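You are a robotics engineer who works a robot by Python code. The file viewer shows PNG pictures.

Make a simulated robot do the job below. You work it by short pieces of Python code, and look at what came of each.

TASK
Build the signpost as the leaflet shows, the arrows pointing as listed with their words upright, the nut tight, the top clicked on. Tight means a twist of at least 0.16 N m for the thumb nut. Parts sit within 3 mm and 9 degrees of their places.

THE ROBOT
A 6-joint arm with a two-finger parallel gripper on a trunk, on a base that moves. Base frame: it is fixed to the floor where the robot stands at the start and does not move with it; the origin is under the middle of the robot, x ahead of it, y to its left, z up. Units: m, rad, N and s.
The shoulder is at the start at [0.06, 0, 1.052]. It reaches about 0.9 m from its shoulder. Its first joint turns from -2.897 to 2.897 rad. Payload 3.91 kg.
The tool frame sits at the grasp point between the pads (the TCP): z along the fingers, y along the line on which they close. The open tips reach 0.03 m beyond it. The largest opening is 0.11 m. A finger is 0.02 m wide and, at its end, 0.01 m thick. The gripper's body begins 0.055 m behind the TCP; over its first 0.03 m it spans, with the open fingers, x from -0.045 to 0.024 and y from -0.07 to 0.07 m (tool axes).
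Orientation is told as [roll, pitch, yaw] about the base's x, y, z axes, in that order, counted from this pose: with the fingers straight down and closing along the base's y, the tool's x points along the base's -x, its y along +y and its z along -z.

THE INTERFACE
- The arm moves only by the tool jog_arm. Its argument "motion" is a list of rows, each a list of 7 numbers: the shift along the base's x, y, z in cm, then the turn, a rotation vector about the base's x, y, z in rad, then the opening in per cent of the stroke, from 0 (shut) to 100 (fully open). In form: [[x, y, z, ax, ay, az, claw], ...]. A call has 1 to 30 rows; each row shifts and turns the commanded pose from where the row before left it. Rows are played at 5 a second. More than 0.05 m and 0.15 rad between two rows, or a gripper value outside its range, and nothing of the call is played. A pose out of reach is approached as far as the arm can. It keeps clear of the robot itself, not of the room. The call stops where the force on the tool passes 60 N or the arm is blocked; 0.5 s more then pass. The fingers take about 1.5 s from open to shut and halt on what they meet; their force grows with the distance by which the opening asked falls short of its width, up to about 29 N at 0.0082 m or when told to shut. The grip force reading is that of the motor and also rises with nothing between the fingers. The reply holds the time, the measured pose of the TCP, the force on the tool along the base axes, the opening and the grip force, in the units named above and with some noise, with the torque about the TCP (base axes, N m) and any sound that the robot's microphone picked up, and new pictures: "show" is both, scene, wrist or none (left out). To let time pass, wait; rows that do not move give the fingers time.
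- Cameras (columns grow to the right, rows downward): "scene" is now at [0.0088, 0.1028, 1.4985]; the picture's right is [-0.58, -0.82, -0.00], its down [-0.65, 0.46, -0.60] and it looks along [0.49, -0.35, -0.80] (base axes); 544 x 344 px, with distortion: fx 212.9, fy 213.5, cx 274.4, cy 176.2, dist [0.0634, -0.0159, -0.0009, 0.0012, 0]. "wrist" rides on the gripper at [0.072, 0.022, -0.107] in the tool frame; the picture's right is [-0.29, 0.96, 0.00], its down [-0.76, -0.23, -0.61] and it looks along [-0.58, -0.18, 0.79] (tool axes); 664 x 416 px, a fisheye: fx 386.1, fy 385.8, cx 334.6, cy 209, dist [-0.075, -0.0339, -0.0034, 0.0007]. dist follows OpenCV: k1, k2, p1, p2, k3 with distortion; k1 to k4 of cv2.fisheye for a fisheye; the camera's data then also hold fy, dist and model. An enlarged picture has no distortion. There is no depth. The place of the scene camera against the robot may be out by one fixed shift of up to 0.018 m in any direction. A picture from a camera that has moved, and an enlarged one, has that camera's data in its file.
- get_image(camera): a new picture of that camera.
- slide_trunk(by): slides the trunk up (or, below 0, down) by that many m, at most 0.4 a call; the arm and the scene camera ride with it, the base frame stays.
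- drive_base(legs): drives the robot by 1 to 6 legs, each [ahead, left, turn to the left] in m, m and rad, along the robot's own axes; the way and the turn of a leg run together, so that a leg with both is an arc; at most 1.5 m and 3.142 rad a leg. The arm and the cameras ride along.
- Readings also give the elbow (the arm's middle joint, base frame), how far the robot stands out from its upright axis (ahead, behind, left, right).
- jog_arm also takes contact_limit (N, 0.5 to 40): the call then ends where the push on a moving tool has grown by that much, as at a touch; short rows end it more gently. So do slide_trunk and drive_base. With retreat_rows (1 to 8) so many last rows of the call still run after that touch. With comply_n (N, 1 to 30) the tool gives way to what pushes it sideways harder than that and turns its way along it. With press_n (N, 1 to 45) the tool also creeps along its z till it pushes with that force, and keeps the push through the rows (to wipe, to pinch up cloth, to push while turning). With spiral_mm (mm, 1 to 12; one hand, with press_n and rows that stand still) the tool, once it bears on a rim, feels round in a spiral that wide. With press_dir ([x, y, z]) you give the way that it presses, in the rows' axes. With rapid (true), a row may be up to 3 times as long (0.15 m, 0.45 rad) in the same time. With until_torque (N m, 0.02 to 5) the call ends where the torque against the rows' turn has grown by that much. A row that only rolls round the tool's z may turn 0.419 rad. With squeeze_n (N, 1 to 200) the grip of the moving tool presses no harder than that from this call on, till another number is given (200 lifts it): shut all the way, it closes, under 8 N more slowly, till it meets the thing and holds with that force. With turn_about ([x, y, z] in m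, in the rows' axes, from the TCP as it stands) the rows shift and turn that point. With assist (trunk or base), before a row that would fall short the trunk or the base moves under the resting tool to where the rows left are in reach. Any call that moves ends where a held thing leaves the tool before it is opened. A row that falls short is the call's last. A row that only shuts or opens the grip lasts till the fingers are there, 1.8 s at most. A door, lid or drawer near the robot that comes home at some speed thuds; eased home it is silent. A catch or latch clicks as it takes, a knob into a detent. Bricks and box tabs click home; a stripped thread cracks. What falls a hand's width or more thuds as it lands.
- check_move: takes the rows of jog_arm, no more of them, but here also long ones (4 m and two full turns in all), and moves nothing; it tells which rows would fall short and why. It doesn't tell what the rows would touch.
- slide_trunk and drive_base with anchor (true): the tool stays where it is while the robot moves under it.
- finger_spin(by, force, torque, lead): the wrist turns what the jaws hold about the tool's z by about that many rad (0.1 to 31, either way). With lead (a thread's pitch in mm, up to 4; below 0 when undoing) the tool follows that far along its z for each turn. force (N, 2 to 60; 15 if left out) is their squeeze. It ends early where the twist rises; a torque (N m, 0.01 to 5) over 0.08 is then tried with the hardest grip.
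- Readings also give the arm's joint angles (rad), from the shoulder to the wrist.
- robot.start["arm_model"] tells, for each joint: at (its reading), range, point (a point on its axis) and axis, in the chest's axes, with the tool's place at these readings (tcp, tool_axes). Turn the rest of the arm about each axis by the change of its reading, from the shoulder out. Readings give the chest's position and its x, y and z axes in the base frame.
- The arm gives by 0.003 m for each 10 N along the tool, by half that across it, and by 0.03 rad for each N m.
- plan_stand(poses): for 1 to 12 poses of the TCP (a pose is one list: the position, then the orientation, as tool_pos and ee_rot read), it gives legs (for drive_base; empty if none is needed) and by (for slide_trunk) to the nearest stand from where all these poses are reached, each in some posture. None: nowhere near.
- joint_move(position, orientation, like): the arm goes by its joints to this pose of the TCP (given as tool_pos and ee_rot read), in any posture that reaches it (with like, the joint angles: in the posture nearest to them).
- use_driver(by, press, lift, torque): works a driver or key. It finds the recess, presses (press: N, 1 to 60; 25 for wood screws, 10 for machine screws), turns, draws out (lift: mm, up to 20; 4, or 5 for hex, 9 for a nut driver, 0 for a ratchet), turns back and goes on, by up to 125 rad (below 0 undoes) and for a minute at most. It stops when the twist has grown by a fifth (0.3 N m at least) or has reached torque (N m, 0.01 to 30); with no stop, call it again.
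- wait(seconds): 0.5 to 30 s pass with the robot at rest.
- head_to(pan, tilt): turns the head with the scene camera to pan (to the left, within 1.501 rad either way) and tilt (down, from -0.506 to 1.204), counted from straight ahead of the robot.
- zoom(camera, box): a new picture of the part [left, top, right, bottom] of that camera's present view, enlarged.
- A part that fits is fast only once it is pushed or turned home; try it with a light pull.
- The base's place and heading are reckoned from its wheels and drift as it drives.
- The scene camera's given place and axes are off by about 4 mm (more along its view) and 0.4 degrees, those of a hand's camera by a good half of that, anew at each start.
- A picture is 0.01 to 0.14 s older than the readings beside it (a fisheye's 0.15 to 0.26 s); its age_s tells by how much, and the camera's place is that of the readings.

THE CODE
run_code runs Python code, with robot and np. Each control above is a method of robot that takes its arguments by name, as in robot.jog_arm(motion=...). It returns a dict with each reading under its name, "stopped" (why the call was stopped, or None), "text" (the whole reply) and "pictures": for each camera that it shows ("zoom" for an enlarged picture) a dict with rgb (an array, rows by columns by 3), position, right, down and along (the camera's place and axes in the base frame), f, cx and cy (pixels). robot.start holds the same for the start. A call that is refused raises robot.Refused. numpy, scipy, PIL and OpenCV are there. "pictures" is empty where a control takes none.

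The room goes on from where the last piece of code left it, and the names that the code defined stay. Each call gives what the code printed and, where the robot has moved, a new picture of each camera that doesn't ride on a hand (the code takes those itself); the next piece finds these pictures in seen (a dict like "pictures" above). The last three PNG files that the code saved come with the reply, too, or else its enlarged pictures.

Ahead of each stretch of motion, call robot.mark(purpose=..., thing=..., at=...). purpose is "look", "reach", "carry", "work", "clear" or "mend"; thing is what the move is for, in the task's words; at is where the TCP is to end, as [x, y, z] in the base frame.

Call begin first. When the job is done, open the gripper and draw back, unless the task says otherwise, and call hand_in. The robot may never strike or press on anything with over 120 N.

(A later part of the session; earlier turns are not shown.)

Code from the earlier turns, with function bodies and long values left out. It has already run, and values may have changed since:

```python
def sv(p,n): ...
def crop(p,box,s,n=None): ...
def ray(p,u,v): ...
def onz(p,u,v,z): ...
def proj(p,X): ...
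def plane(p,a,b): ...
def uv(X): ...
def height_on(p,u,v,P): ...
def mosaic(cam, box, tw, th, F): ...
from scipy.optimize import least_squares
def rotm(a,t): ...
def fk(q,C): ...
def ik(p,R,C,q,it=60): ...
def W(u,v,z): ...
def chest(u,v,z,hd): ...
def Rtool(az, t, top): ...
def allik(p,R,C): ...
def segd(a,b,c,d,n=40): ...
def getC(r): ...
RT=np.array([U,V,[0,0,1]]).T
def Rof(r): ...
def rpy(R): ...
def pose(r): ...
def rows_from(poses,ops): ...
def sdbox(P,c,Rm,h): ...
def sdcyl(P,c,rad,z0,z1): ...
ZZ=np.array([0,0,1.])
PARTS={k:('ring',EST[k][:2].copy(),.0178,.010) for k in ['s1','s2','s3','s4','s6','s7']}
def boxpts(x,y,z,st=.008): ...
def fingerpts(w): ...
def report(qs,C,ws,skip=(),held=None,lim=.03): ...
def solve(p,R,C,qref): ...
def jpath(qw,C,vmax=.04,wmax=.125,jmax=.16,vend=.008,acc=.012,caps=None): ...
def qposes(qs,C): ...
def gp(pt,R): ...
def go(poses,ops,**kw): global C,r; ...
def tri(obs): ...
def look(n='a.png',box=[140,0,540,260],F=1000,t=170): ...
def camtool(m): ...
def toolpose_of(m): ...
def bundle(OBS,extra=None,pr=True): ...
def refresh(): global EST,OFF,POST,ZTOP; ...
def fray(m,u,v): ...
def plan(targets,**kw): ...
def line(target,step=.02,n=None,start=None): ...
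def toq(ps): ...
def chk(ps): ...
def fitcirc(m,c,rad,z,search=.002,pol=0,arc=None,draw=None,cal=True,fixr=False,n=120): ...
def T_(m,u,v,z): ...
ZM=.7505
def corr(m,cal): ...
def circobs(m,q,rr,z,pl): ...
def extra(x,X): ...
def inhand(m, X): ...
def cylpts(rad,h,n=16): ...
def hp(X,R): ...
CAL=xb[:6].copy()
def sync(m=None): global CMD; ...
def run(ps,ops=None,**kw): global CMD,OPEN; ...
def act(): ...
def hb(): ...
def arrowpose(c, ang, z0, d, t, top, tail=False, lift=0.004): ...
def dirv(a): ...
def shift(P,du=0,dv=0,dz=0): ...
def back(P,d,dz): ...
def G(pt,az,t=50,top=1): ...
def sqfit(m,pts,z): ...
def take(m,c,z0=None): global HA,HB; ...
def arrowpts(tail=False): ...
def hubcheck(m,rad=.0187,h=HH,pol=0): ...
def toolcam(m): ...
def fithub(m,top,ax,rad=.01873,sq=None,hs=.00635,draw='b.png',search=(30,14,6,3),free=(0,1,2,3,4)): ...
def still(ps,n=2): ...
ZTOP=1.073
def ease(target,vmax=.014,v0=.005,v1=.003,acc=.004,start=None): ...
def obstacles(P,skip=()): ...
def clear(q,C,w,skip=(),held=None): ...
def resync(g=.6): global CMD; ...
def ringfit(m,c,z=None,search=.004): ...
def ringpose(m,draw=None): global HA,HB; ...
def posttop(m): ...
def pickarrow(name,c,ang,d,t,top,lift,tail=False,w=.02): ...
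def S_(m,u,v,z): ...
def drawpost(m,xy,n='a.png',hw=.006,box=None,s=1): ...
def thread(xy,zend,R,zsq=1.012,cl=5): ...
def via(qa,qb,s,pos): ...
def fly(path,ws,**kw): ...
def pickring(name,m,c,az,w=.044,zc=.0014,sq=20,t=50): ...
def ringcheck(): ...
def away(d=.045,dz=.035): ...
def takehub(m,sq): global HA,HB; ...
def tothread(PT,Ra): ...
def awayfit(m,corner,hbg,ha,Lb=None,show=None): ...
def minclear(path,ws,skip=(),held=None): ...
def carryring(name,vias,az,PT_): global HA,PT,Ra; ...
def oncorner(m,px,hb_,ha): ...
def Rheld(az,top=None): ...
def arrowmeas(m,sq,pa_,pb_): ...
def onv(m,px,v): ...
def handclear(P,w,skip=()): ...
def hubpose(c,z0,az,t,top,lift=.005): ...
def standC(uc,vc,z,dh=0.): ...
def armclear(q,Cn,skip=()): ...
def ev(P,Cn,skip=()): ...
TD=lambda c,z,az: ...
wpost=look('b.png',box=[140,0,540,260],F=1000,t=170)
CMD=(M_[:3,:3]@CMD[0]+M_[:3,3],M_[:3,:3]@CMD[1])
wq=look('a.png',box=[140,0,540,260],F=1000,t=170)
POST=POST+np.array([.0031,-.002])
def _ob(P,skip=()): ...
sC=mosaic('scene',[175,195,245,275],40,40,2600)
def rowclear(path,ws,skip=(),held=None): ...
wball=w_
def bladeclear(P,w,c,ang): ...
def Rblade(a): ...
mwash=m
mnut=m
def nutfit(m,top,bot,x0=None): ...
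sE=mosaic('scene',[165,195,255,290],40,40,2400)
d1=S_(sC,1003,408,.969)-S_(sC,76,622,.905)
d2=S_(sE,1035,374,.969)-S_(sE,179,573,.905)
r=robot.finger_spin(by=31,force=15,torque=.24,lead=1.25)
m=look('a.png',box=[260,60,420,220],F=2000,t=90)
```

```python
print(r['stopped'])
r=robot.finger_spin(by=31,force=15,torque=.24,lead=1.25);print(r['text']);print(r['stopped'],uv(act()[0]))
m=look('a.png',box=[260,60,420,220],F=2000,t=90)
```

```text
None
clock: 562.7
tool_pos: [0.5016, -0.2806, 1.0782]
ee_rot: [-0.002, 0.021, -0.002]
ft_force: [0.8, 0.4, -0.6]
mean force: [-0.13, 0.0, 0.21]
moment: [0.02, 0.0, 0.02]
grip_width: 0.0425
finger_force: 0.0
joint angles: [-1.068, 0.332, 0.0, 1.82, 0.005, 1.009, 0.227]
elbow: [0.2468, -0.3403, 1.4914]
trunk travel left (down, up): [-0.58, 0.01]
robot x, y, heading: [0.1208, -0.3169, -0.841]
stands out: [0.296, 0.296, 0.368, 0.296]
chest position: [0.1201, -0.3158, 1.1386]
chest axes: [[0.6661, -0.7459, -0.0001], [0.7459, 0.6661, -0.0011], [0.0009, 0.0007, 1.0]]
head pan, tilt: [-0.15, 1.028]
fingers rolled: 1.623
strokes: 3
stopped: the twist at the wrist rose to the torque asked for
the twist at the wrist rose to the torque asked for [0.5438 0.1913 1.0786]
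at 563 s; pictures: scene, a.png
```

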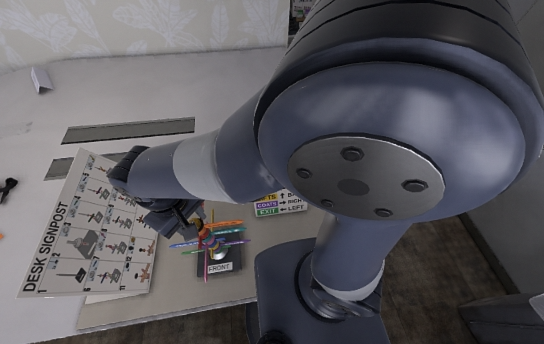

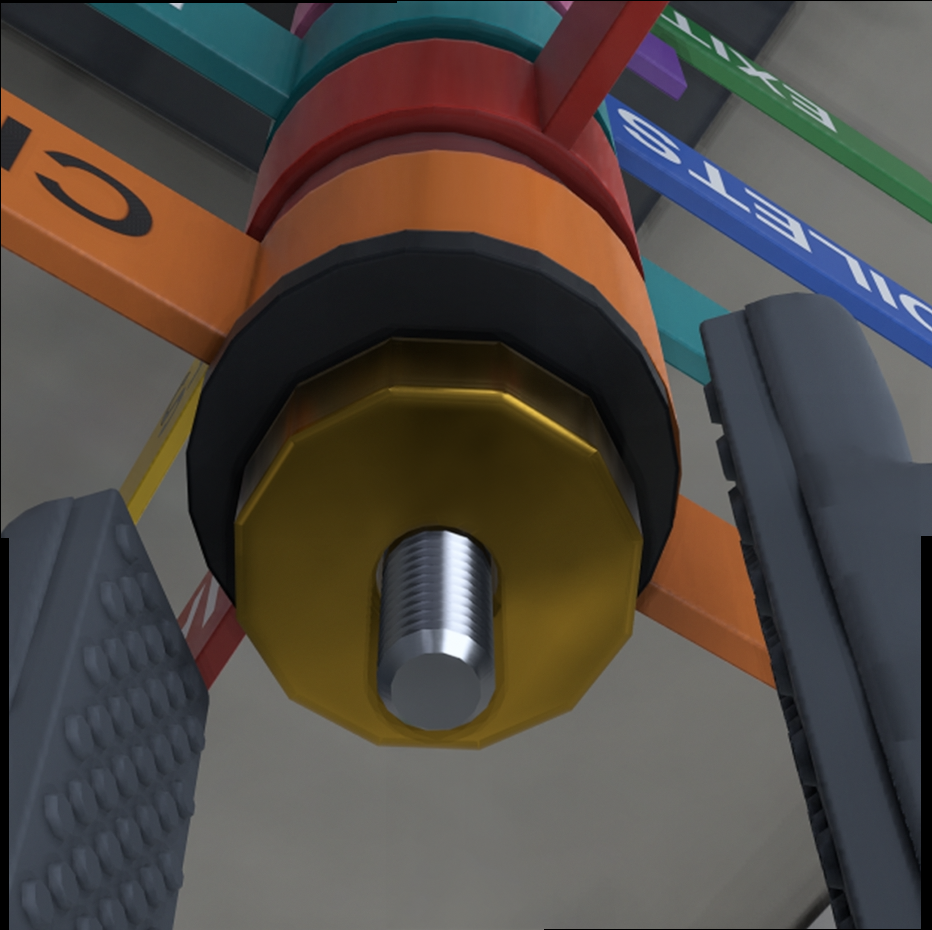

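```python
mt=look('a.png',box=[285,95,395,200],F=3200,t=60)
sv(mwash,'c.png')
z=robot.zoom(camera='scene',box=[183,210,218,245])['pictures']['zoom'];crop(z['rgb'],(0,0,544,344),2,'b.png')
```

```text
at 563 s; pictures: a.png, c.png, b.png
```

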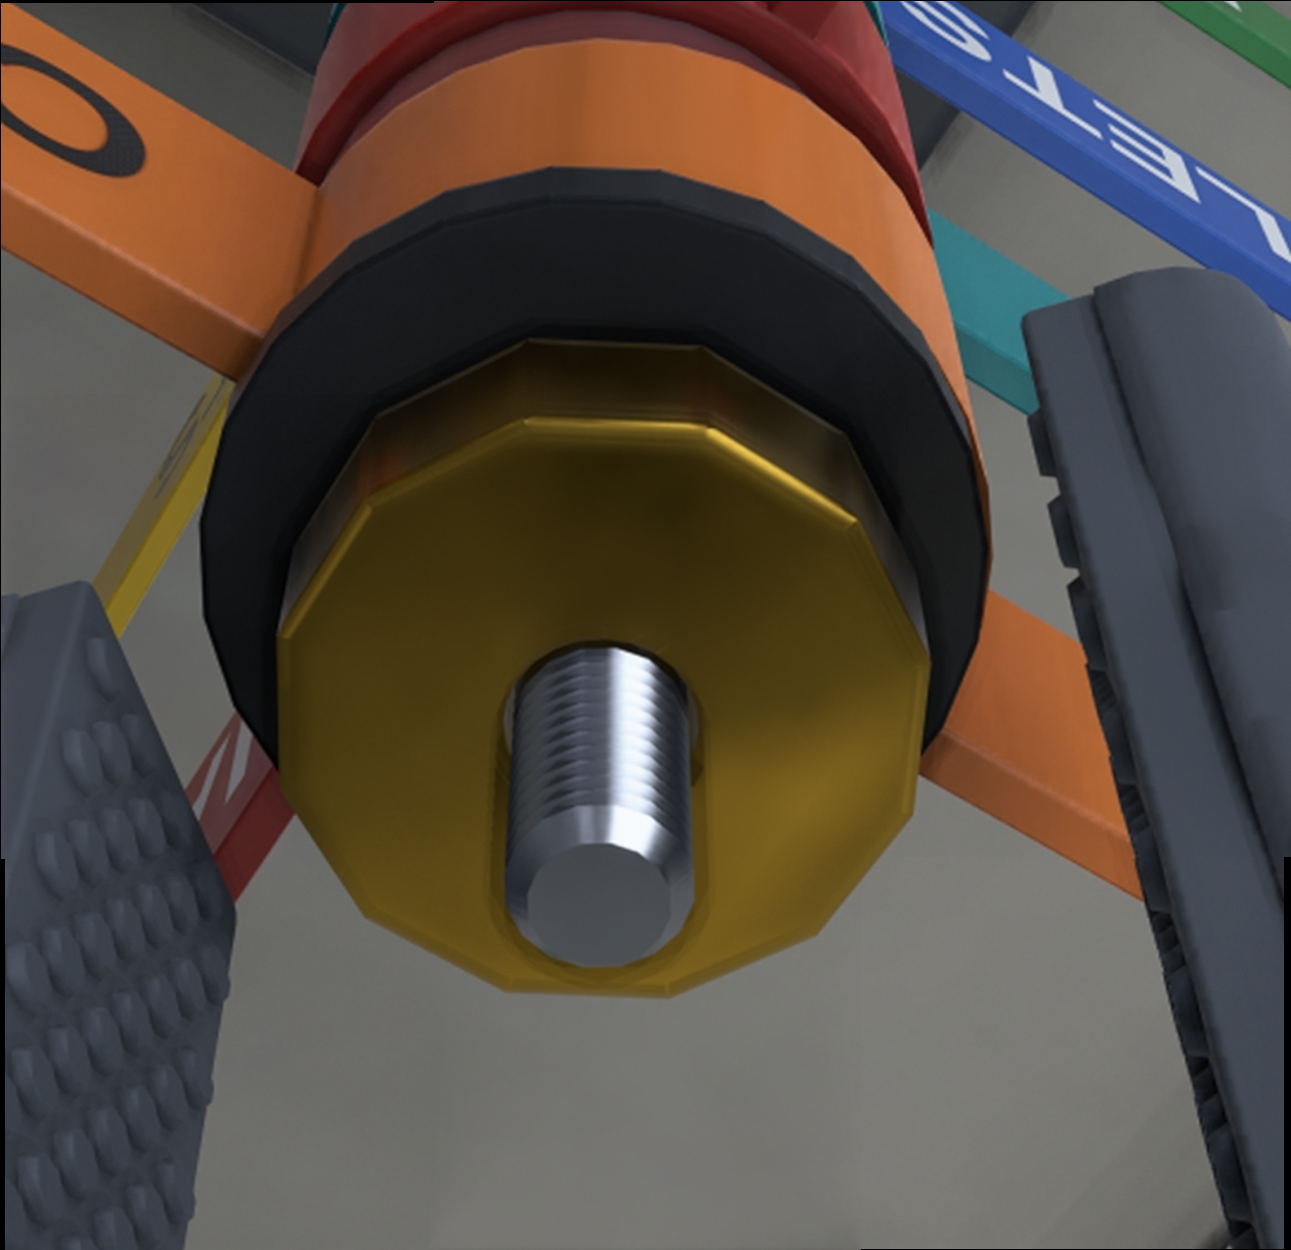

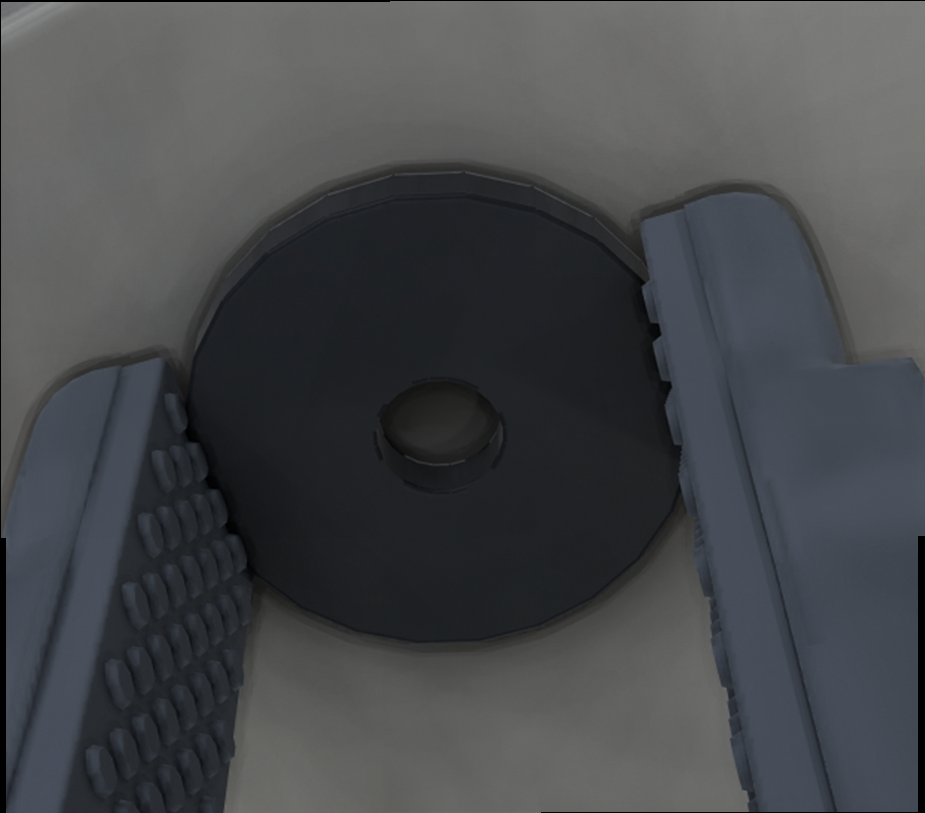

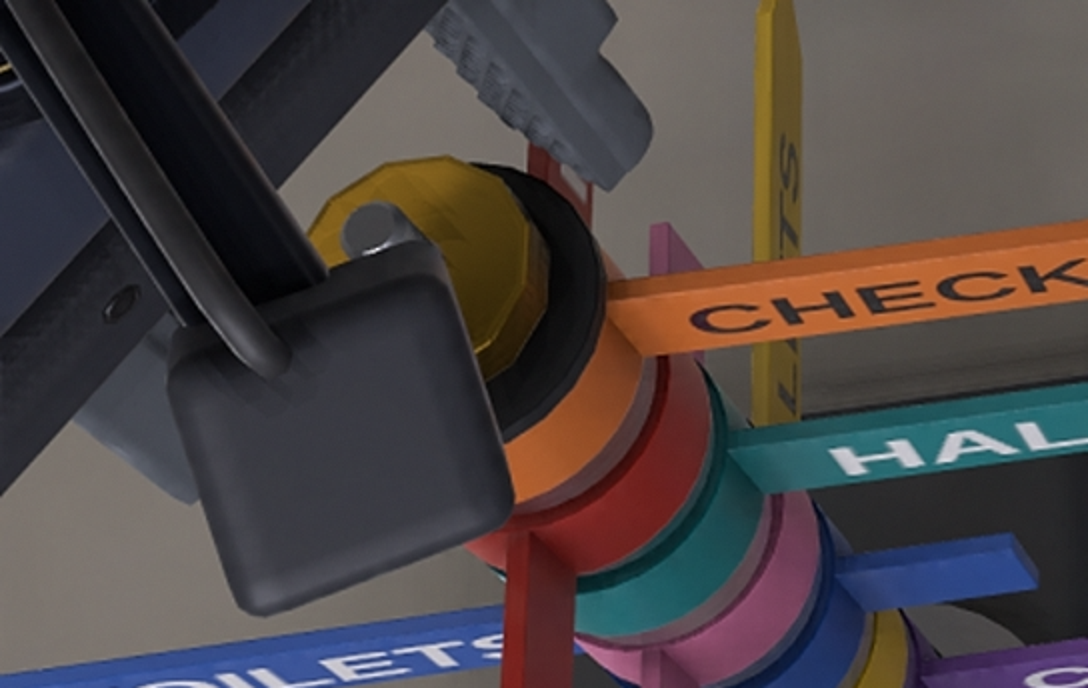

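```python
xn=nutfit(mt,[(524,417),(709,424),(858,524),(930,663),(913,812),(817,935),(671,997),(506,992),(365,914),(279,784),(277,636),(364,506)],[(529,339),(700,346),(847,434),(378,413),(296,540)])
def onplane(m,px,c,ax):
    tc=toolcam(m);d=ray(tc,*px);return tc['position']+d*((c-tc['position'])@ax)/(d@ax)
def wfit(m,bot,top,zb,ax=np.array([0,0,1.])):
    P=np.array([onplane(m,p,np.array([0,0,zb]),ax) for p in bot]+[onplane(m,p,np.array([0,0,zb-.0037]),ax) for p in top])
    so=least_squares(lambda x:np.linalg.norm(P[:,:2]-x[:2],axis=1)-x[2],[0,0,.019]);return (so.x*1000).round(2),(np.abs(so.fun).max()*1000).round(2)
print('on mat',wfit(mwash,[(392,174),(466,172),(534,186),(590,215),(327,191),(271,229),(228,275)],[(190,385),(399,640),(470,641),(540,625),(338,622),(650,548)],.0318))
p,R=toolpose_of(mt);ax=-R.T@ZZ;print(ax)
for zb in (.035,.036,.037,.038,.039):
    print(zb,wfit(mt,[(552,167),(657,169),(761,200),(853,256),(920,335),(445,193),(351,243)],[(200,523),(202,615),(233,712),(979,637)],zb,ax))
for zt in (.006,.007,.008):
    a=onplane(mt,(527,905),np.array([0,0,zt]),ax);b=onplane(mt,(671,905),np.array([0,0,zt]),ax);print('tip',zt,((a+b)*500).round(2),np.linalg.norm(a-b)*1000)
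```

```text
bottom mm [-1.2  -0.24 33.01] rot x,y deg [-0.9 -1. ] spin 4.4 rms 2.34
on mat (array([-1.16,  0.23, 19.04]), np.float64(0.24))
[-0.02160886  0.00120319  0.9997364 ]
0.035 (array([ 2.25,  0.3 , 18.52]), np.float64(0.1))
0.036 (array([ 1.76,  0.15, 18.65]), np.float64(0.1))
0.037 (array([1.270e+00, 1.000e-02, 1.879e+01]), np.float64(0.11))
0.038 (array([ 0.79, -0.13, 18.93]), np.float64(0.11))
0.039 (array([ 0.3 , -0.27, 19.06]), np.float64(0.11))
tip 0.006 [ 0.96 -0.04  6.02] 5.8849966054854415
tip 0.007 [ 0.34 -0.22  7.01] 5.937922512562746
tip 0.008 [-0.28 -0.4   7.99] 5.990848419640052
at 563 s; pictures: none, as the robot has not moved
```

```python
C=getC(r);sync();OPEN=.0425
print(uv(CMD[0]),r['joint angles'])
STK=1.0575;PARTS['stack']=('stack',POST,.019,1.046);PARTS['nutz']=('stack',POST,.0152,STK)
cb=np.array([0.7918,0.3857])
for az in (240,255,270):
    Pb=TD(cb,ZM+.040,az);print(az,ev(Pb,C),handclear(Pb,.042,('ball','mat')))
Pb=TD(cb,ZM+.040,262)
qn0=ik(*CMD,C,r['joint angles'])[0]
q1_=solve(shift(CMD,0,0,.03)[0],CMD[1],C,qn0);q2_=solve(shift(CMD,.016,.012,.058)[0],Rtool(233,0,1),C,q1_)
qe=solve(*shift(Pb,0,-.003,.055),C,np.array([-.87,1.4,0,.6,0,1.1,-.6]))
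path=plan([q1_,q2_,via(q2_,qe,.4,(0.675,0.29,1.09)),via(q2_,qe,.8,(0.775,0.368,0.94)),qe])
ws=np.full(len(path),.0425)
rowclear(path,ws);print(np.round(path[::3],2))
rowclear(np.array([solve(*shift(Pb,0,0,z_),C,qe) for z_ in (.05,.025,0)]),.0425,skip=('ball','mat'))
```

```text
[0.5438 0.1913 1.0786] [-1.068, 0.332, 0.0, 1.82, 0.005, 1.009, 0.227]
240 [-0.88, 1.57, 0.46, 0.0, 1.12, -0.17] fore-post 30 (np.float64(0.01060807251039082), 'finger-leaflet')
255 [-0.88, 1.57, 0.46, 0.0, 1.12, -0.43] fore-post 30 (np.float64(0.016217843322369013), 'finger-leaflet')
270 [-0.88, 1.57, 0.46, 0.0, 1.12, -0.69] fore-post 30 (np.float64(0.02299572209539122), 'finger-leaflet')
['finger-stack 3', 'finger-nutz 7', 'finger-post 17', 'finger-post 40', 'finger-post 65', 'finger-orange 81', 'finger-orange 91', 'finger-red 94', 'finger-red 113', 'finger-red 135', 'cam-red 126', 'cam-red 115', 'cam-red 110', 'finger-leaflet 91', 'finger-ball 66', 'finger-ball 42', 'finger-ball 29']
[[-1.07  0.33  0.    1.82  0.    1.01  0.22]
 [-1.04  0.28  0.    1.67  0.    1.18  0.11]
 [-0.96  0.55  0.    1.37  0.    1.21 -0.12]
 [-0.91  0.86  0.    1.08  0.    1.2  -0.29]
 [-0.88  1.16  0.    0.79  0.    1.19 -0.43]
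 [-0.87  1.4   0.    0.58  0.    1.15 -0.54]]
['finger-leaflet 44', 'finger-leaflet 31', 'finger-leaflet 19']
at 563 s; pictures: none, as the robot has not moved
```

```python
robot.mark(purpose='reach',thing='ball top',at=Pb[0].tolist())
fly(path,ws);C=getC(r)
w_=look('a.png',box=[260,40,440,200],F=1800,t=100)
sF=robot.zoom(camera='scene',box=[183,210,218,245])['pictures']['zoom'];crop(sF['rgb'],(0,0,544,344),2,'b.png')
```

```text
t 567.0 stop None err mm [-1.2 -2.1 -1.9] rot [0.0048 0.0054 0.0045] F [ 0.1 -0.1 -0.3] w 0.0425 0.0 q [-0.871, 1.429, 0.0, 0.579, 0.007, 1.129, -0.564] chest z 1.1387 []
   >> ['mean force: [0.02, -0.04, -0.33]']
at 567 s; pictures: scene, a.png, b.png
```

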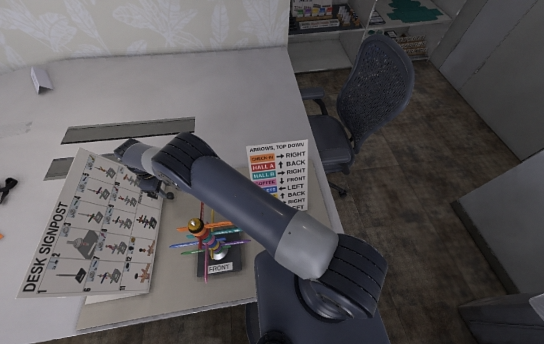

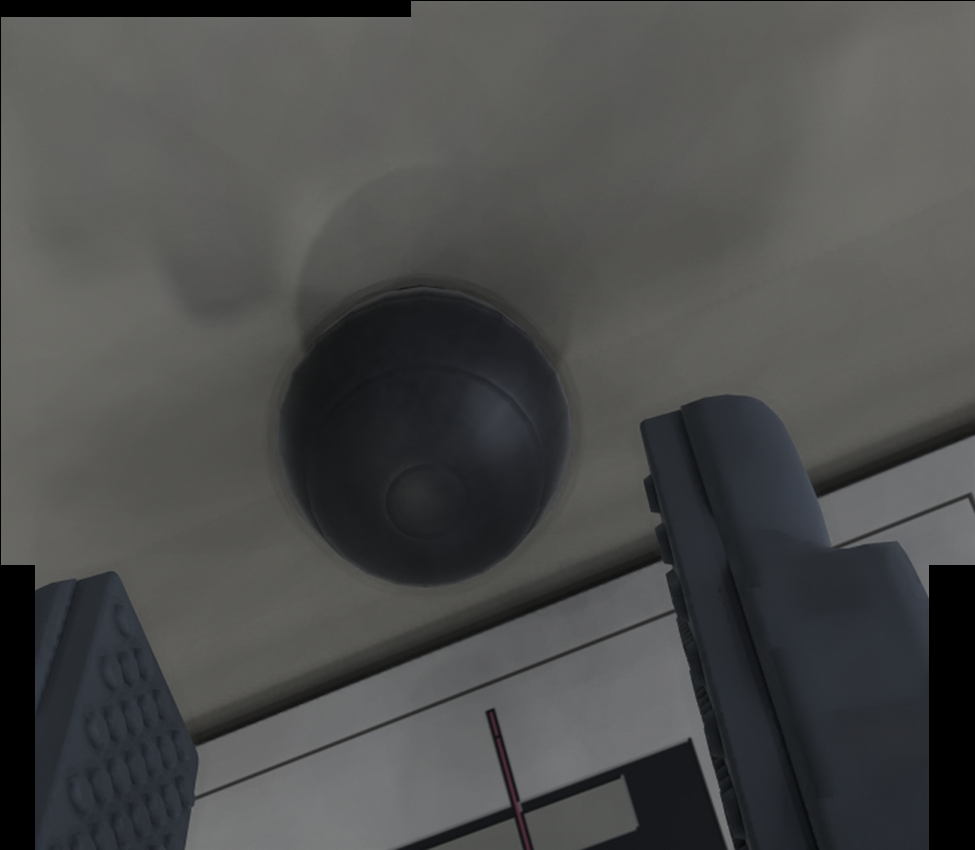

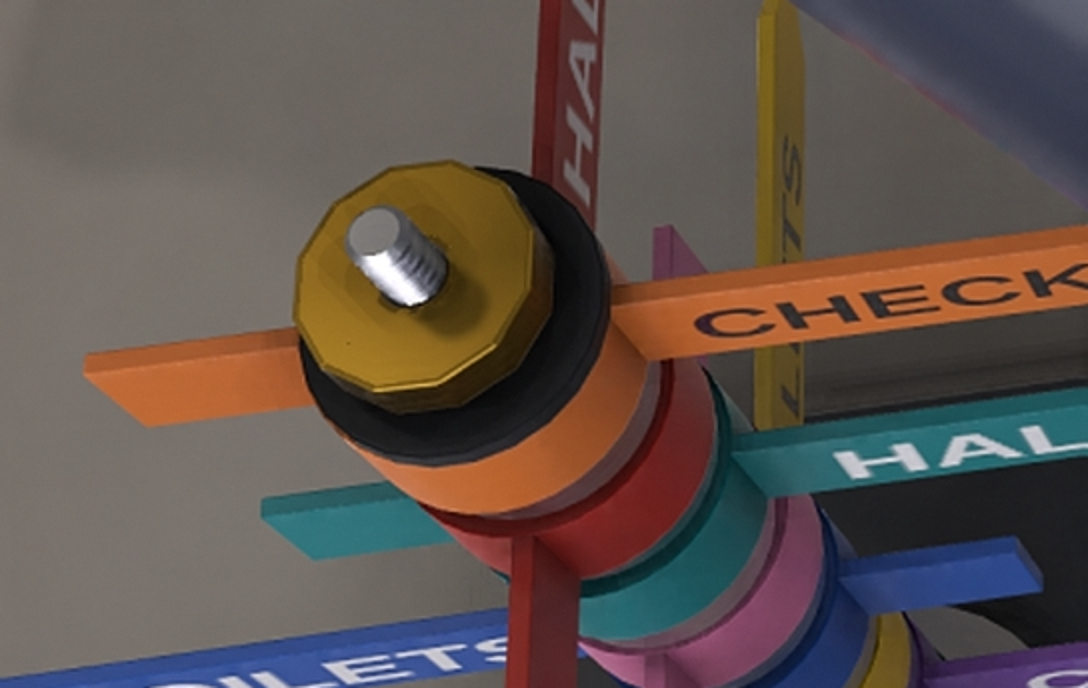

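```python
X,e=tri([(corr(w_,CAL),424,438),(corr(wball,CAL),491,512)]);print('centre',uv(X),uv(X)[2]-ZM,e)
X2,e=tri([(corr(w_,CAL),426,502),(corr(wball,CAL),461,491)]);print('pole',uv(X2),uv(X2)[2]-ZM,e)
mc=corr(w_,CAL)
for z_ in (.018,.02,.022,.024,.026):
    pb=T_(w_,424,438,ZM+z_);d=np.linalg.norm(W(*pb)-mc['position']);a=np.arccos(ray(mc,279,432)@ray(mc,569,428))/2
    # height of the pole on the same axis
    zs=np.linspace(.025,.05,251);zp=zs[np.argmin([np.linalg.norm(T_(w_,426,502,ZM+q)[:2]-pb[:2]) for q in zs])]
    print(pb.round(4),'r %.4f'%(d*np.sin(a)),'pole %.4f'%zp)
crop(wq['rgb'],(520,80,660,200),6,'a.png');crop(wpost['rgb'],(1000,240,1140,360),6,'b.png')
print(uv(wq['position']),uv(wpost['position']))
```

```text
centre [0.7915 0.3861 0.7691] 0.01860000000000006 [np.float64(0.00021910876531718986), np.float64(0.00021910876531716595)]
pole [0.7916 0.3859 0.7846] 0.03410000000000002 [np.float64(0.00034114625917972875), np.float64(0.00034114625917952985)]
[0.7915 0.3866 0.7685] r 0.0153 pole 0.0334
[0.7912 0.3858 0.7705] r 0.0151 pole 0.0352
[0.7909 0.385  0.7725] r 0.0149 pole 0.0370
[0.7906 0.3842 0.7745] r 0.0148 pole 0.0389
[0.7903 0.3833 0.7765] r 0.0146 pole 0.0407
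[ 0.7166 -0.1391  1.272 ] [0.5489 0.1336 1.271 ]
at 567 s; pictures: a.png, b.png
```

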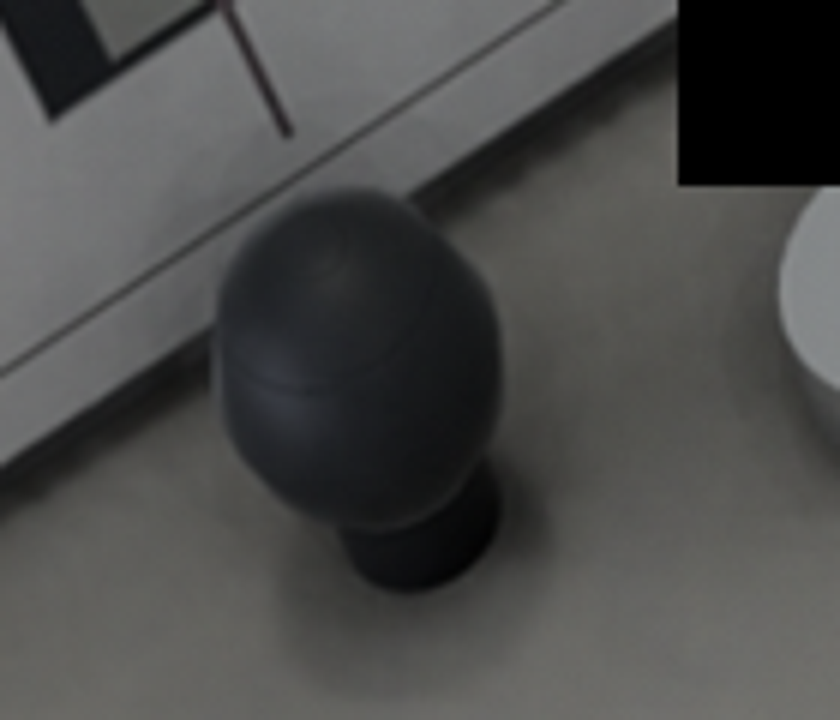

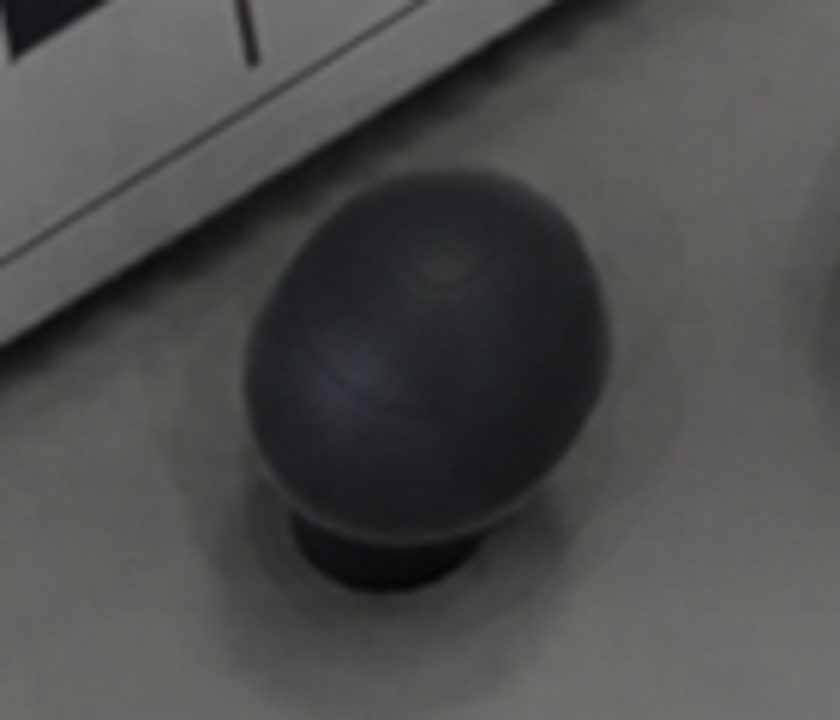

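```python
cb=T_(w_,424,438,ZM+.020)[:2];resync(.6)
Pb=TD(cb,ZM+.0395,262)
ps=ease(shift(Pb,0,0,.026),vmax=.012,v0=.008,v1=.006);ps+=ease(Pb,vmax=.006,v0=.006,v1=.003,start=ps[-1])[1:]
report(toq(ps),C,.0425,skip=('ball','mat'),lim=.035)
run(still(ps,1),.0425,contact_limit=3)
if not r['stopped']:
    mpre=look('b.png',box=[260,80,420,220],F=2000,t=90)
    run([CMD]*4,0.0,squeeze_n=200)
m=look('a.png',box=[290,110,400,215],F=3200,t=60);print(uv(act()[0]))
```

```text
rows 9 q6 min 1.11 q5 0.00..0.00 q7 -0.56..-0.55 | finger-leaflet 19@9, body-leaflet 27@9, fore-post 30@9, fore-red 33@9
t 569.7 stop None err mm [-2.3 -1.2  0.2] rot [0.0068 0.0051 0.0046] F [0.3 0.2 0.2] w 0.0425 0.0 q [-0.876, 1.559, 0.0, 0.478, 0.007, 1.101, -0.557] chest z 1.1387 []
t 570.9 stop None err mm [-2.3 -1.3  0.2] rot [ 0.0018 -0.0013 -0.0005] F [-0.2  0.1  0.5] w 0.0291 28.9 q [-0.878, 1.559, 0.0, 0.48, 0.002, 1.1, -0.546] chest z 1.1387 []
   >> ['mean force: [-0.11, -0.03, -0.05]']
[0.7892 0.3861 0.7903]
at 571 s; pictures: scene, b.png, a.png
```

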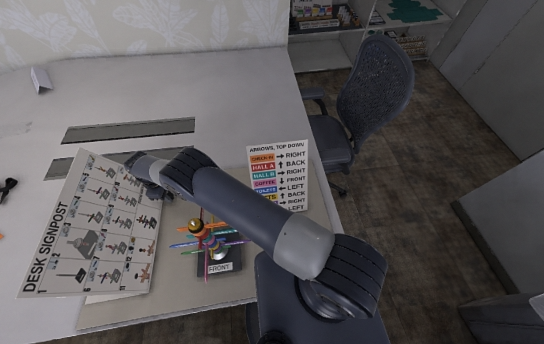

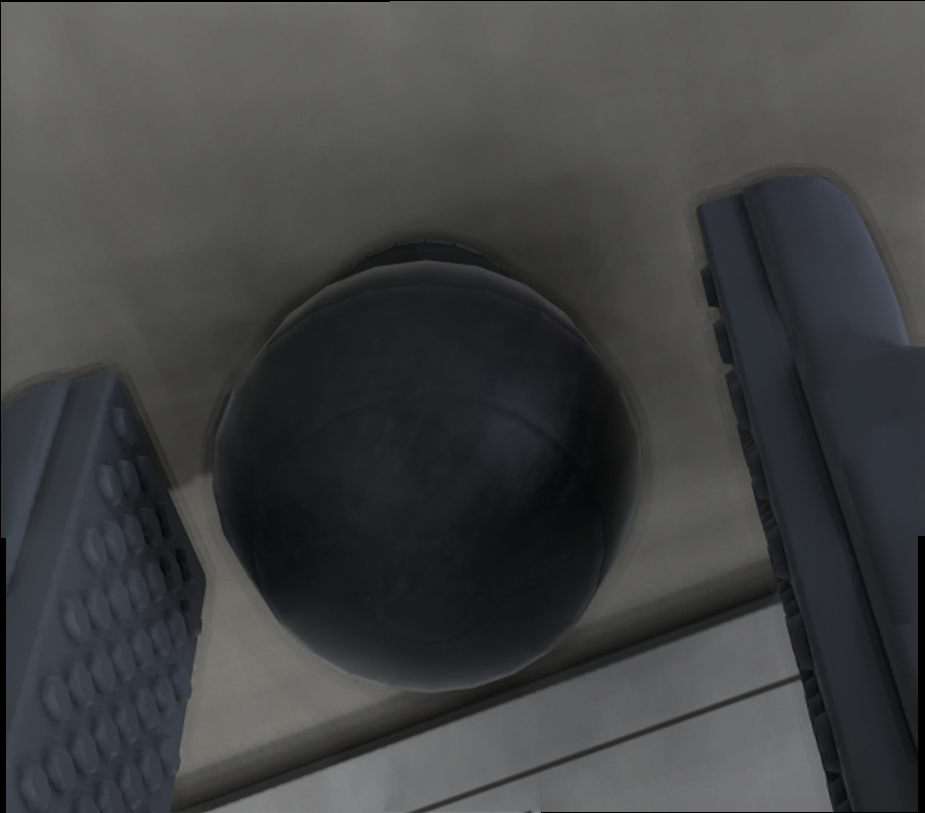

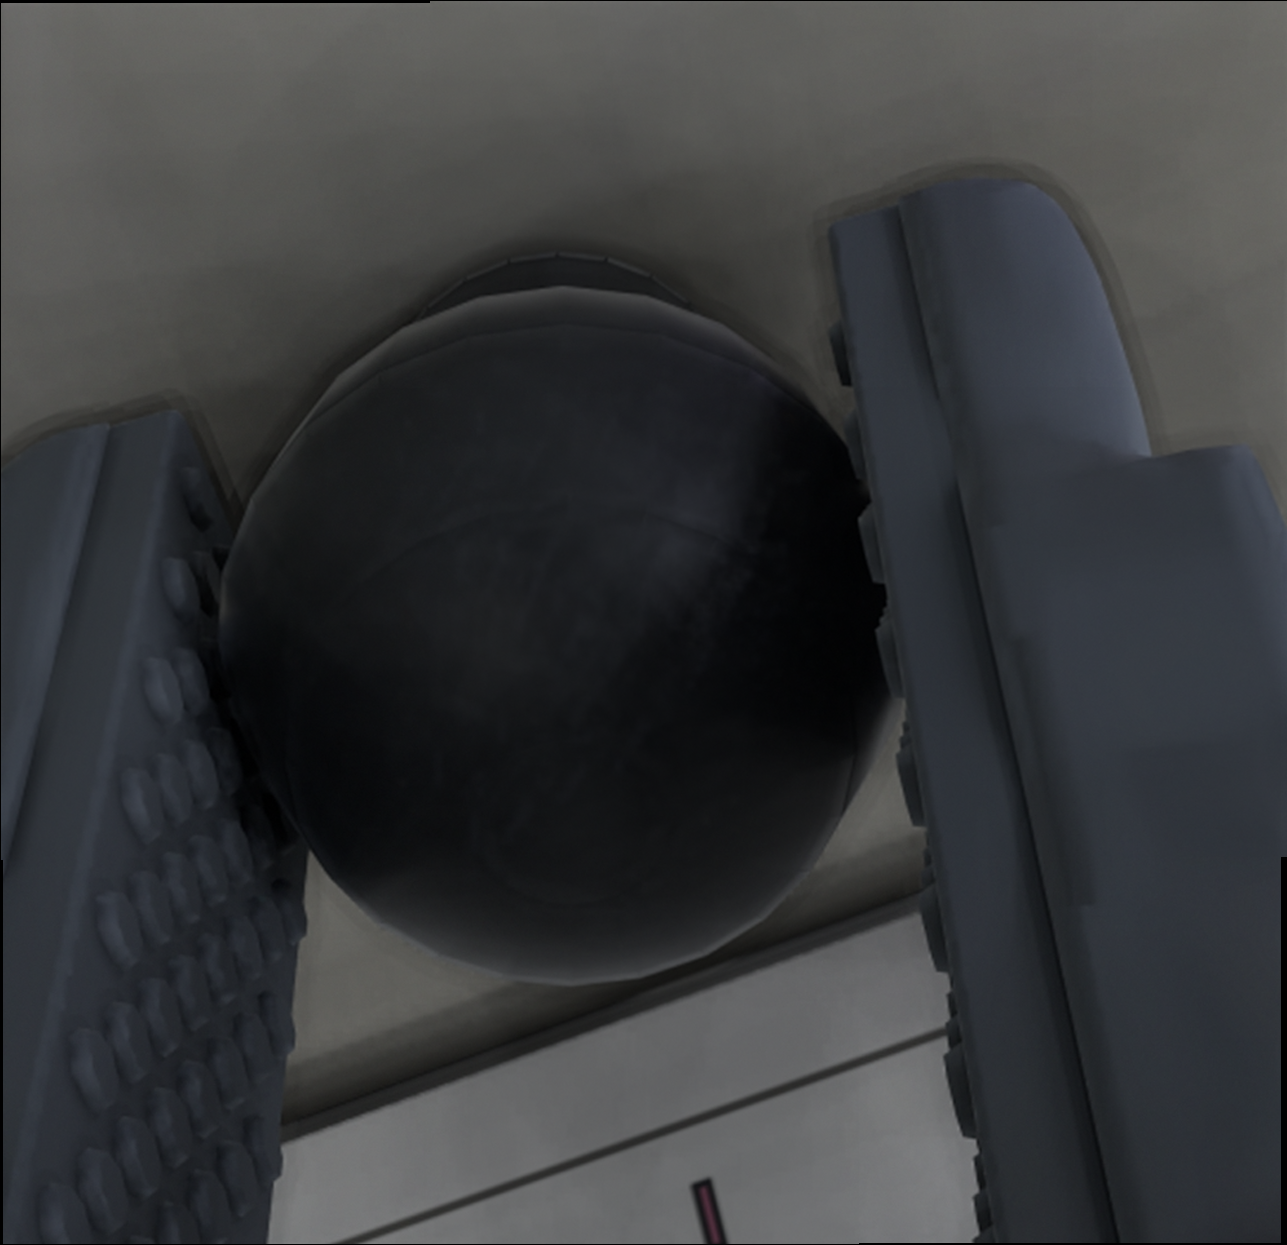

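```python
def polyfit(m,px,zb,step=15):
    P=np.array([onplane(m,p,np.array([0,0,zb]),np.array([0,0,1.]))[:2] for p in px]);k=np.arange(len(P));best=None
    for sg in (1,-1):
        so=least_squares(lambda x:(x[:2]+x[2]*np.c_[np.cos(x[3]+sg*k*np.radians(step)),np.sin(x[3]+sg*k*np.radians(step))]-P).ravel(),[0,0,.01,-sg*.7],x_scale=[.001,.001,.001,.1])
        if best is None or so.cost<best.cost: best=so
    return (best.x[:3]*1000).round(2),(np.abs(best.fun).max()*1000).round(2)
for zb in (.0385,.0395,.0405): print('foot',zb,polyfit(m,[(427,309),(466,279),(509,260),(557,253),(608,259),(653,275),(690,303)],zb))
for zb in (.016,.018,.020,.022): print('ringB',zb,polyfit(m,[(307,433),(380,376),(470,338),(568,325),(665,336),(755,374)],zb))
for zb in (.004,.005,.006,.007): print('pole',zb,(onplane(m,(574,818),np.array([0,0,zb]),np.array([0,0,1.]))*1000).round(2))
mball=m
```

```text
foot 0.0385 (array([-0.09,  0.33,  8.93]), np.float64(0.06))
foot 0.0395 (array([-0.58,  0.19,  9.  ]), np.float64(0.06))
foot 0.0405 (array([-1.08,  0.05,  9.06]), np.float64(0.06))
ringB 0.016 (array([ 0.37,  0.62, 15.35]), np.float64(0.13))
ringB 0.018 (array([-0.8 ,  0.29, 15.61]), np.float64(0.13))
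ringB 0.02 (array([-1.96, -0.03, 15.86]), np.float64(0.13))
ringB 0.022 (array([-3.12, -0.36, 16.12]), np.float64(0.13))
pole 0.004 [-0.11  0.47  4.  ]
pole 0.005 [-0.76  0.28  5.  ]
pole 0.006 [-1.41  0.1   6.  ]
pole 0.007 [-2.06 -0.08  7.  ]
at 571 s; pictures: none, as the robot has not moved
```

```python
HB=np.array([-.0005,.0002,.0394]);HA=np.array([0,0,-1.]);del PARTS['ball'];held=cylpts(.0155,.036)
PT=np.array([0.5420,0.1885]);Ra=Rtool(262,0,1)
tg=[shift(CMD,0,-.002,.04),hp((0.77,0.365,0.92),Ra),hp((0.66,0.28,1.085),Ra),hp((PT[0]+.014,PT[1]+.011,ZTOP+.024),Ra),hp((*PT,ZTOP+.006),Ra)]
path=plan(tg,vmax=.036,acc=.007,vend=.004)
rowclear(path,.03,held=held,skip=('mat',));print(path[-1].round(2))
if minclear(path[:-3],.03,held=held,skip=('mat',))>.015:
    robot.mark(purpose='carry',thing='ball top onto the post tip',at=hp((*PT,ZTOP-.002),Ra)[0].tolist())
    fly(path,0.0);C=getC(r);hb()
    m=look('a.png',box=[290,70,400,215],F=2600,t=60)
```

```text
['held-leaflet 15', 'held-leaflet 16', 'held-leaflet 24', 'held-leaflet 35', 'held-leaflet 51', 'held-leaflet 71', 'held-leaflet 93', 'cam-red 114', 'cam-red 121', 'cam-red 133', 'finger-red 141', 'held-red 125', 'held-red 112', 'held-red 104', 'finger-orange 95', 'finger-post 73', 'held-post 51', 'held-post 32', 'held-post 21', 'held-post 12', 'held-post 7']
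[-1.07  0.24  0.    1.78 -0.    1.11 -0.36]
t 576.0 stop None err mm [-1.6 -0.5 -1.2] rot [-0.005   0.0007 -0.0025] F [ 0.1 -0.1 -0.1] w 0.0291 29.3 q [-1.072, 0.25, 0.0, 1.782, 0.002, 1.114, -0.353] chest z 1.1386 []
   >> ['mean force: [-0.05, 0.02, -0.27]']
held bottom [0.5405 0.189  1.0786] tilt [0.0029 0.0043] cmd [0.542  0.1885 1.079 ]
at 576 s; pictures: scene, a.png
```

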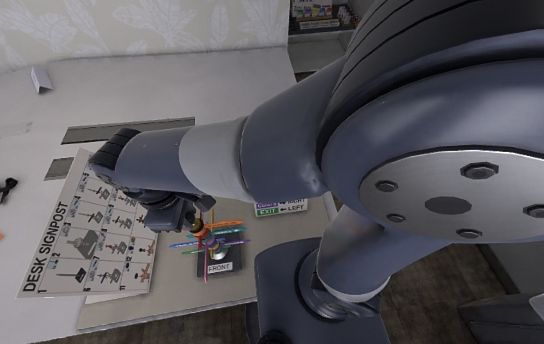

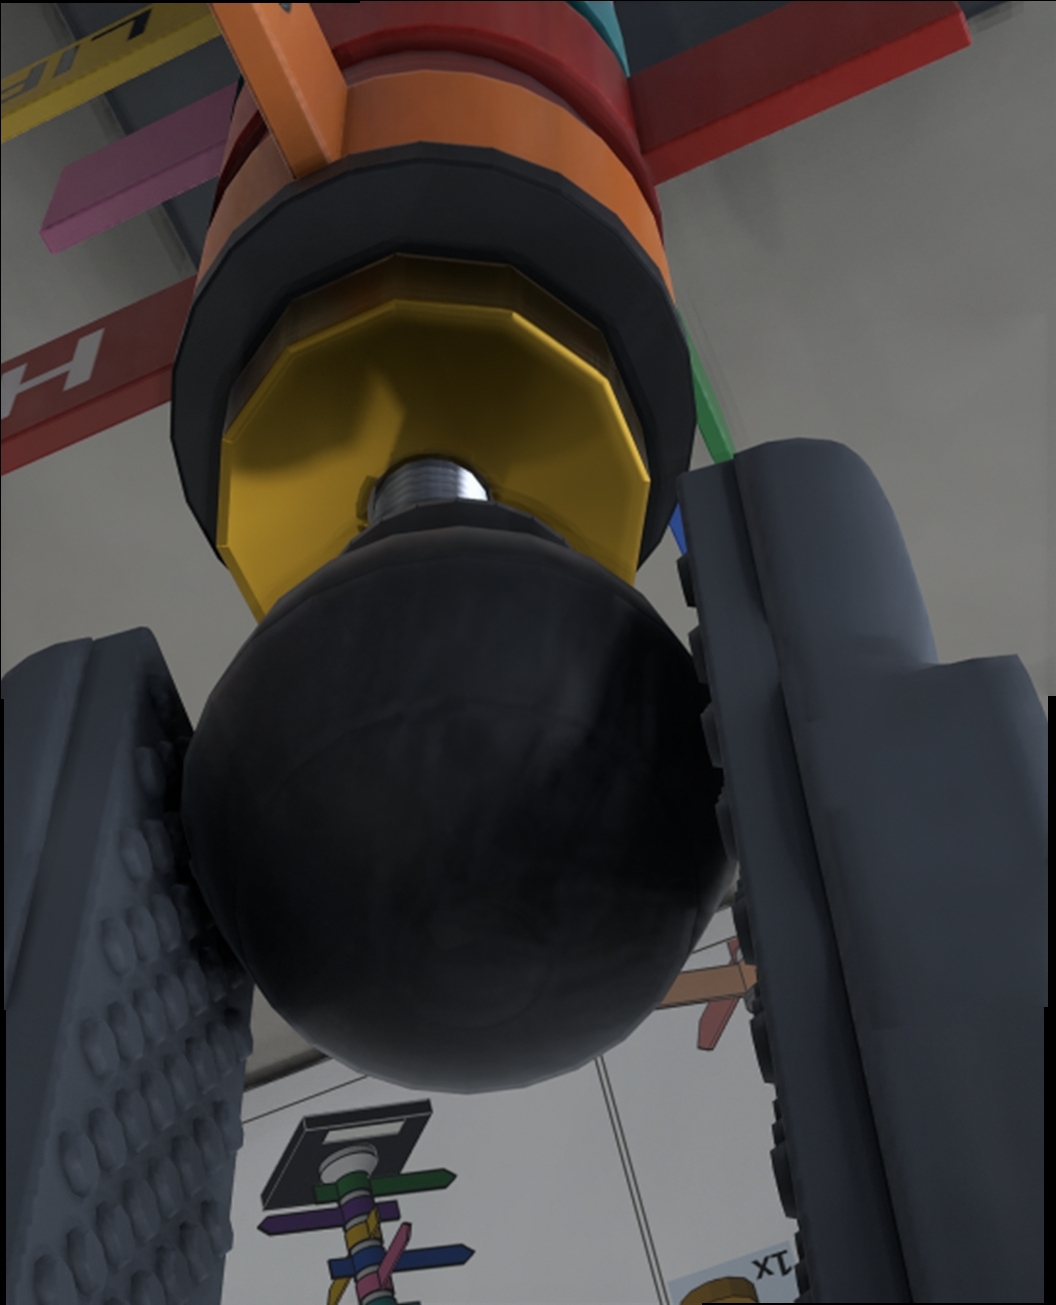

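```python
print('nut on mat',polyfit(mnut,[(241,357),(317,284),(428,254),(538,279)],.0198,30),polyfit(mnut,[(606,541),(533,602),(433,625),(333,603)],.0198,30))
for zb in (.019,.020,.021): print('mt',zb,polyfit(mt,[(279,784),(277,636),(364,506),(524,417),(709,424),(858,524),(930,663)],zb,30))
p,R=toolpose_of(m)
for zb in (.058,.060,.062,.064):
    f=polyfit(m,[(219,546),(224,440),(288,347),(396,299),(514,310),(608,379),(649,484)],zb,30);print(zb,f,uv(p+R@np.r_[f[0][:2]/1000,zb]))
print('ball foot',uv(p+R@HB),proj(toolcam(m),HB+np.array([.009*.956,.009*.292,0])))
```

```text
nut on mat (array([ 2.38,  0.34, 14.72]), np.float64(0.07)) (array([  2.06,   0.43, -14.69]), np.float64(0.13))
mt 0.019 (array([ 1.79,  0.38, 14.64]), np.float64(0.28))
mt 0.02 (array([ 1.23,  0.22, 14.76]), np.float64(0.28))
mt 0.021 (array([ 0.68,  0.06, 14.88]), np.float64(0.28))
0.058 (array([-0.39, -1.43, 14.59]), np.float64(0.18)) [0.542  0.1886 1.06  ]
0.06 (array([-1.26, -1.69, 14.77]), np.float64(0.19)) [0.5424 0.1894 1.058 ]
0.062 (array([-2.13, -1.96, 14.95]), np.float64(0.19)) [0.5428 0.1902 1.056 ]
0.064 (array([-3.  , -2.22, 15.13]), np.float64(0.19)) [0.5431 0.191  1.054 ]
ball foot [0.5405 0.189  1.0786] [459.83865458 499.08429667]
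at 576 s; pictures: none, as the robot has not moved
```

```python
PT=np.array([0.5437,0.1888])
a_=line(hp((*PT,1.0755),Ra),.004);b_=line(hp((*PT,1.058),Ra),.0014,start=a_[-1])
run(a_+b_[1:],0.0,contact_limit=3);hb();print(r['text'])
m=look('a.png',box=[290,70,400,215],F=2600,t=60)
```

```text
t 577.7 stop stopped in row 6: the force on the tool changed by as much as was asked; the commanded pose now lies on the row's line, as far along as the tool got err mm [-1.   0.6 14.2] rot [-0.005   0.0007 -0.0025] F [-0.2  0.1 -0.1] w 0.0291 28.7 q [-1.068, 0.264, 0.0, 1.787, 0.0, 1.094, -0.356] chest z 1.1386 []
   >> ["stopped in row 6: the force on the tool changed by as much as was asked; the commanded pose now lies on the row's line, as far along as the tool got"]
held bottom [0.5429 0.19   1.0727] tilt [0.0025 0.0034] cmd [0.5437 0.1888 1.0727]
clock: 577.7
tool_pos: [0.5008, -0.282, 1.1116]
ee_rot: [0.0, 0.005, 0.581]
ft_force: [-0.1, 0.2, -0.1]
moment: [0.03, 0.03, 0.02]
grip_width: 0.0291
finger_force: 28.7
joint angles: [-1.068, 0.264, 0.0, 1.787, 0.0, 1.094, -0.356]
elbow: [0.223, -0.3442, 1.4986]
joints allow a turn about the tool's z of: [3.316, -2.618]
trunk travel left (down, up): [-0.58, 0.01]
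robot x, y, heading: [0.1208, -0.3169, -0.841]
stands out: [0.296, 0.296, 0.363, 0.296]
chest position: [0.1191, -0.3154, 1.1386]
chest axes: [[0.6661, -0.7459, -0.0001], [0.7459, 0.6661, -0.001], [0.0008, 0.0007, 1.0]]
head pan, tilt: [-0.15, 1.028]
stopped in row 6: the force on the tool changed by as much as was asked; the commanded pose now lies on the row's line, as far along as the tool got
at 578 s; pictures: scene, a.png
```

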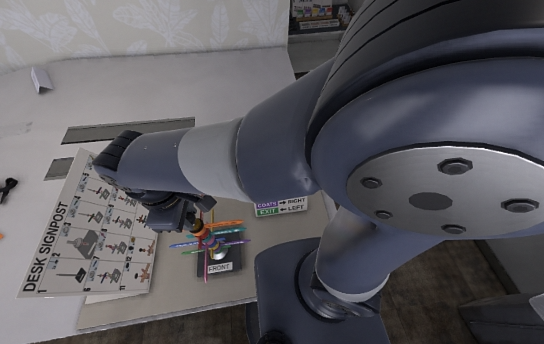

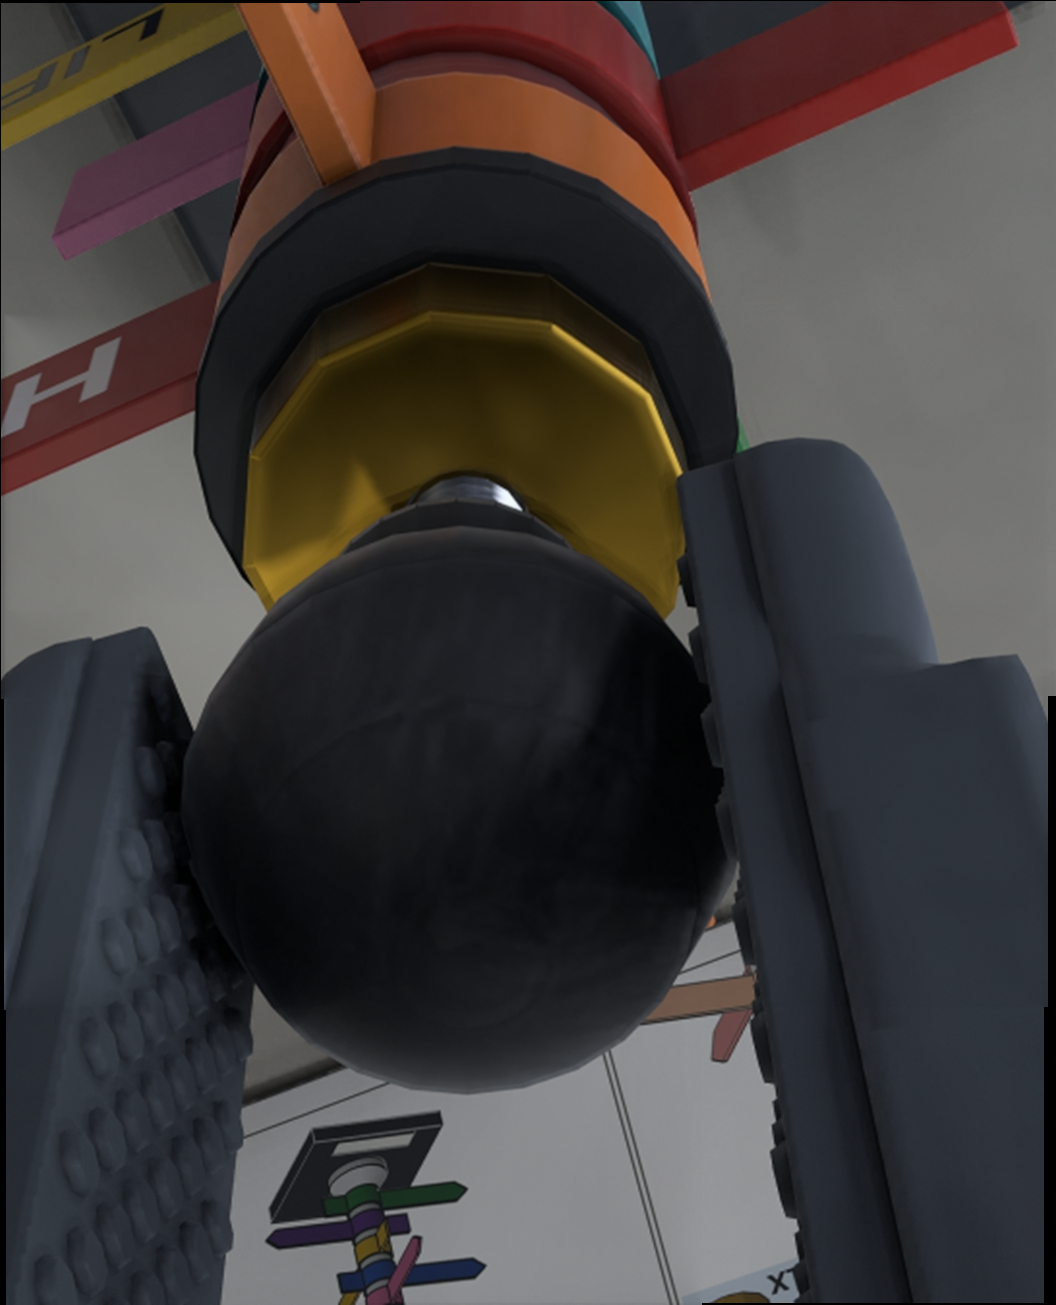

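```python
p,R=toolpose_of(m)
for zb in (.052,.053,.054,.055,.056):
    f=polyfit(m,[(244,566),(251,456),(319,360),(431,311),(552,322),(646,392)],zb,30);print(zb,f,uv(p+R@np.r_[f[0][:2]/1000,zb]))
print('ball foot',uv(p+R@HB),HB*1000)
print('x',(RT.T@R[:,0]).round(2),'y',(RT.T@R[:,1]).round(2))
```

```text
0.052 (array([ 0.44,  1.12, 14.56]), np.float64(0.14)) [0.5418 0.1892 1.0601]
0.053 (array([-0.  ,  0.99, 14.66]), np.float64(0.14)) [0.542  0.1896 1.0591]
0.054 (array([-0.45,  0.87, 14.75]), np.float64(0.14)) [0.5421 0.19   1.0581]
0.055 (array([-0.89,  0.75, 14.84]), np.float64(0.14)) [0.5423 0.1904 1.0571]
0.056 (array([-1.34,  0.63, 14.94]), np.float64(0.14)) [0.5425 0.1908 1.0561]
ball foot [0.5429 0.19   1.0727] [-0.5  0.2 39.4]
x [-0.14 -0.99  0.  ] y [-0.99  0.14  0.  ]
at 578 s; pictures: none, as the robot has not moved
```

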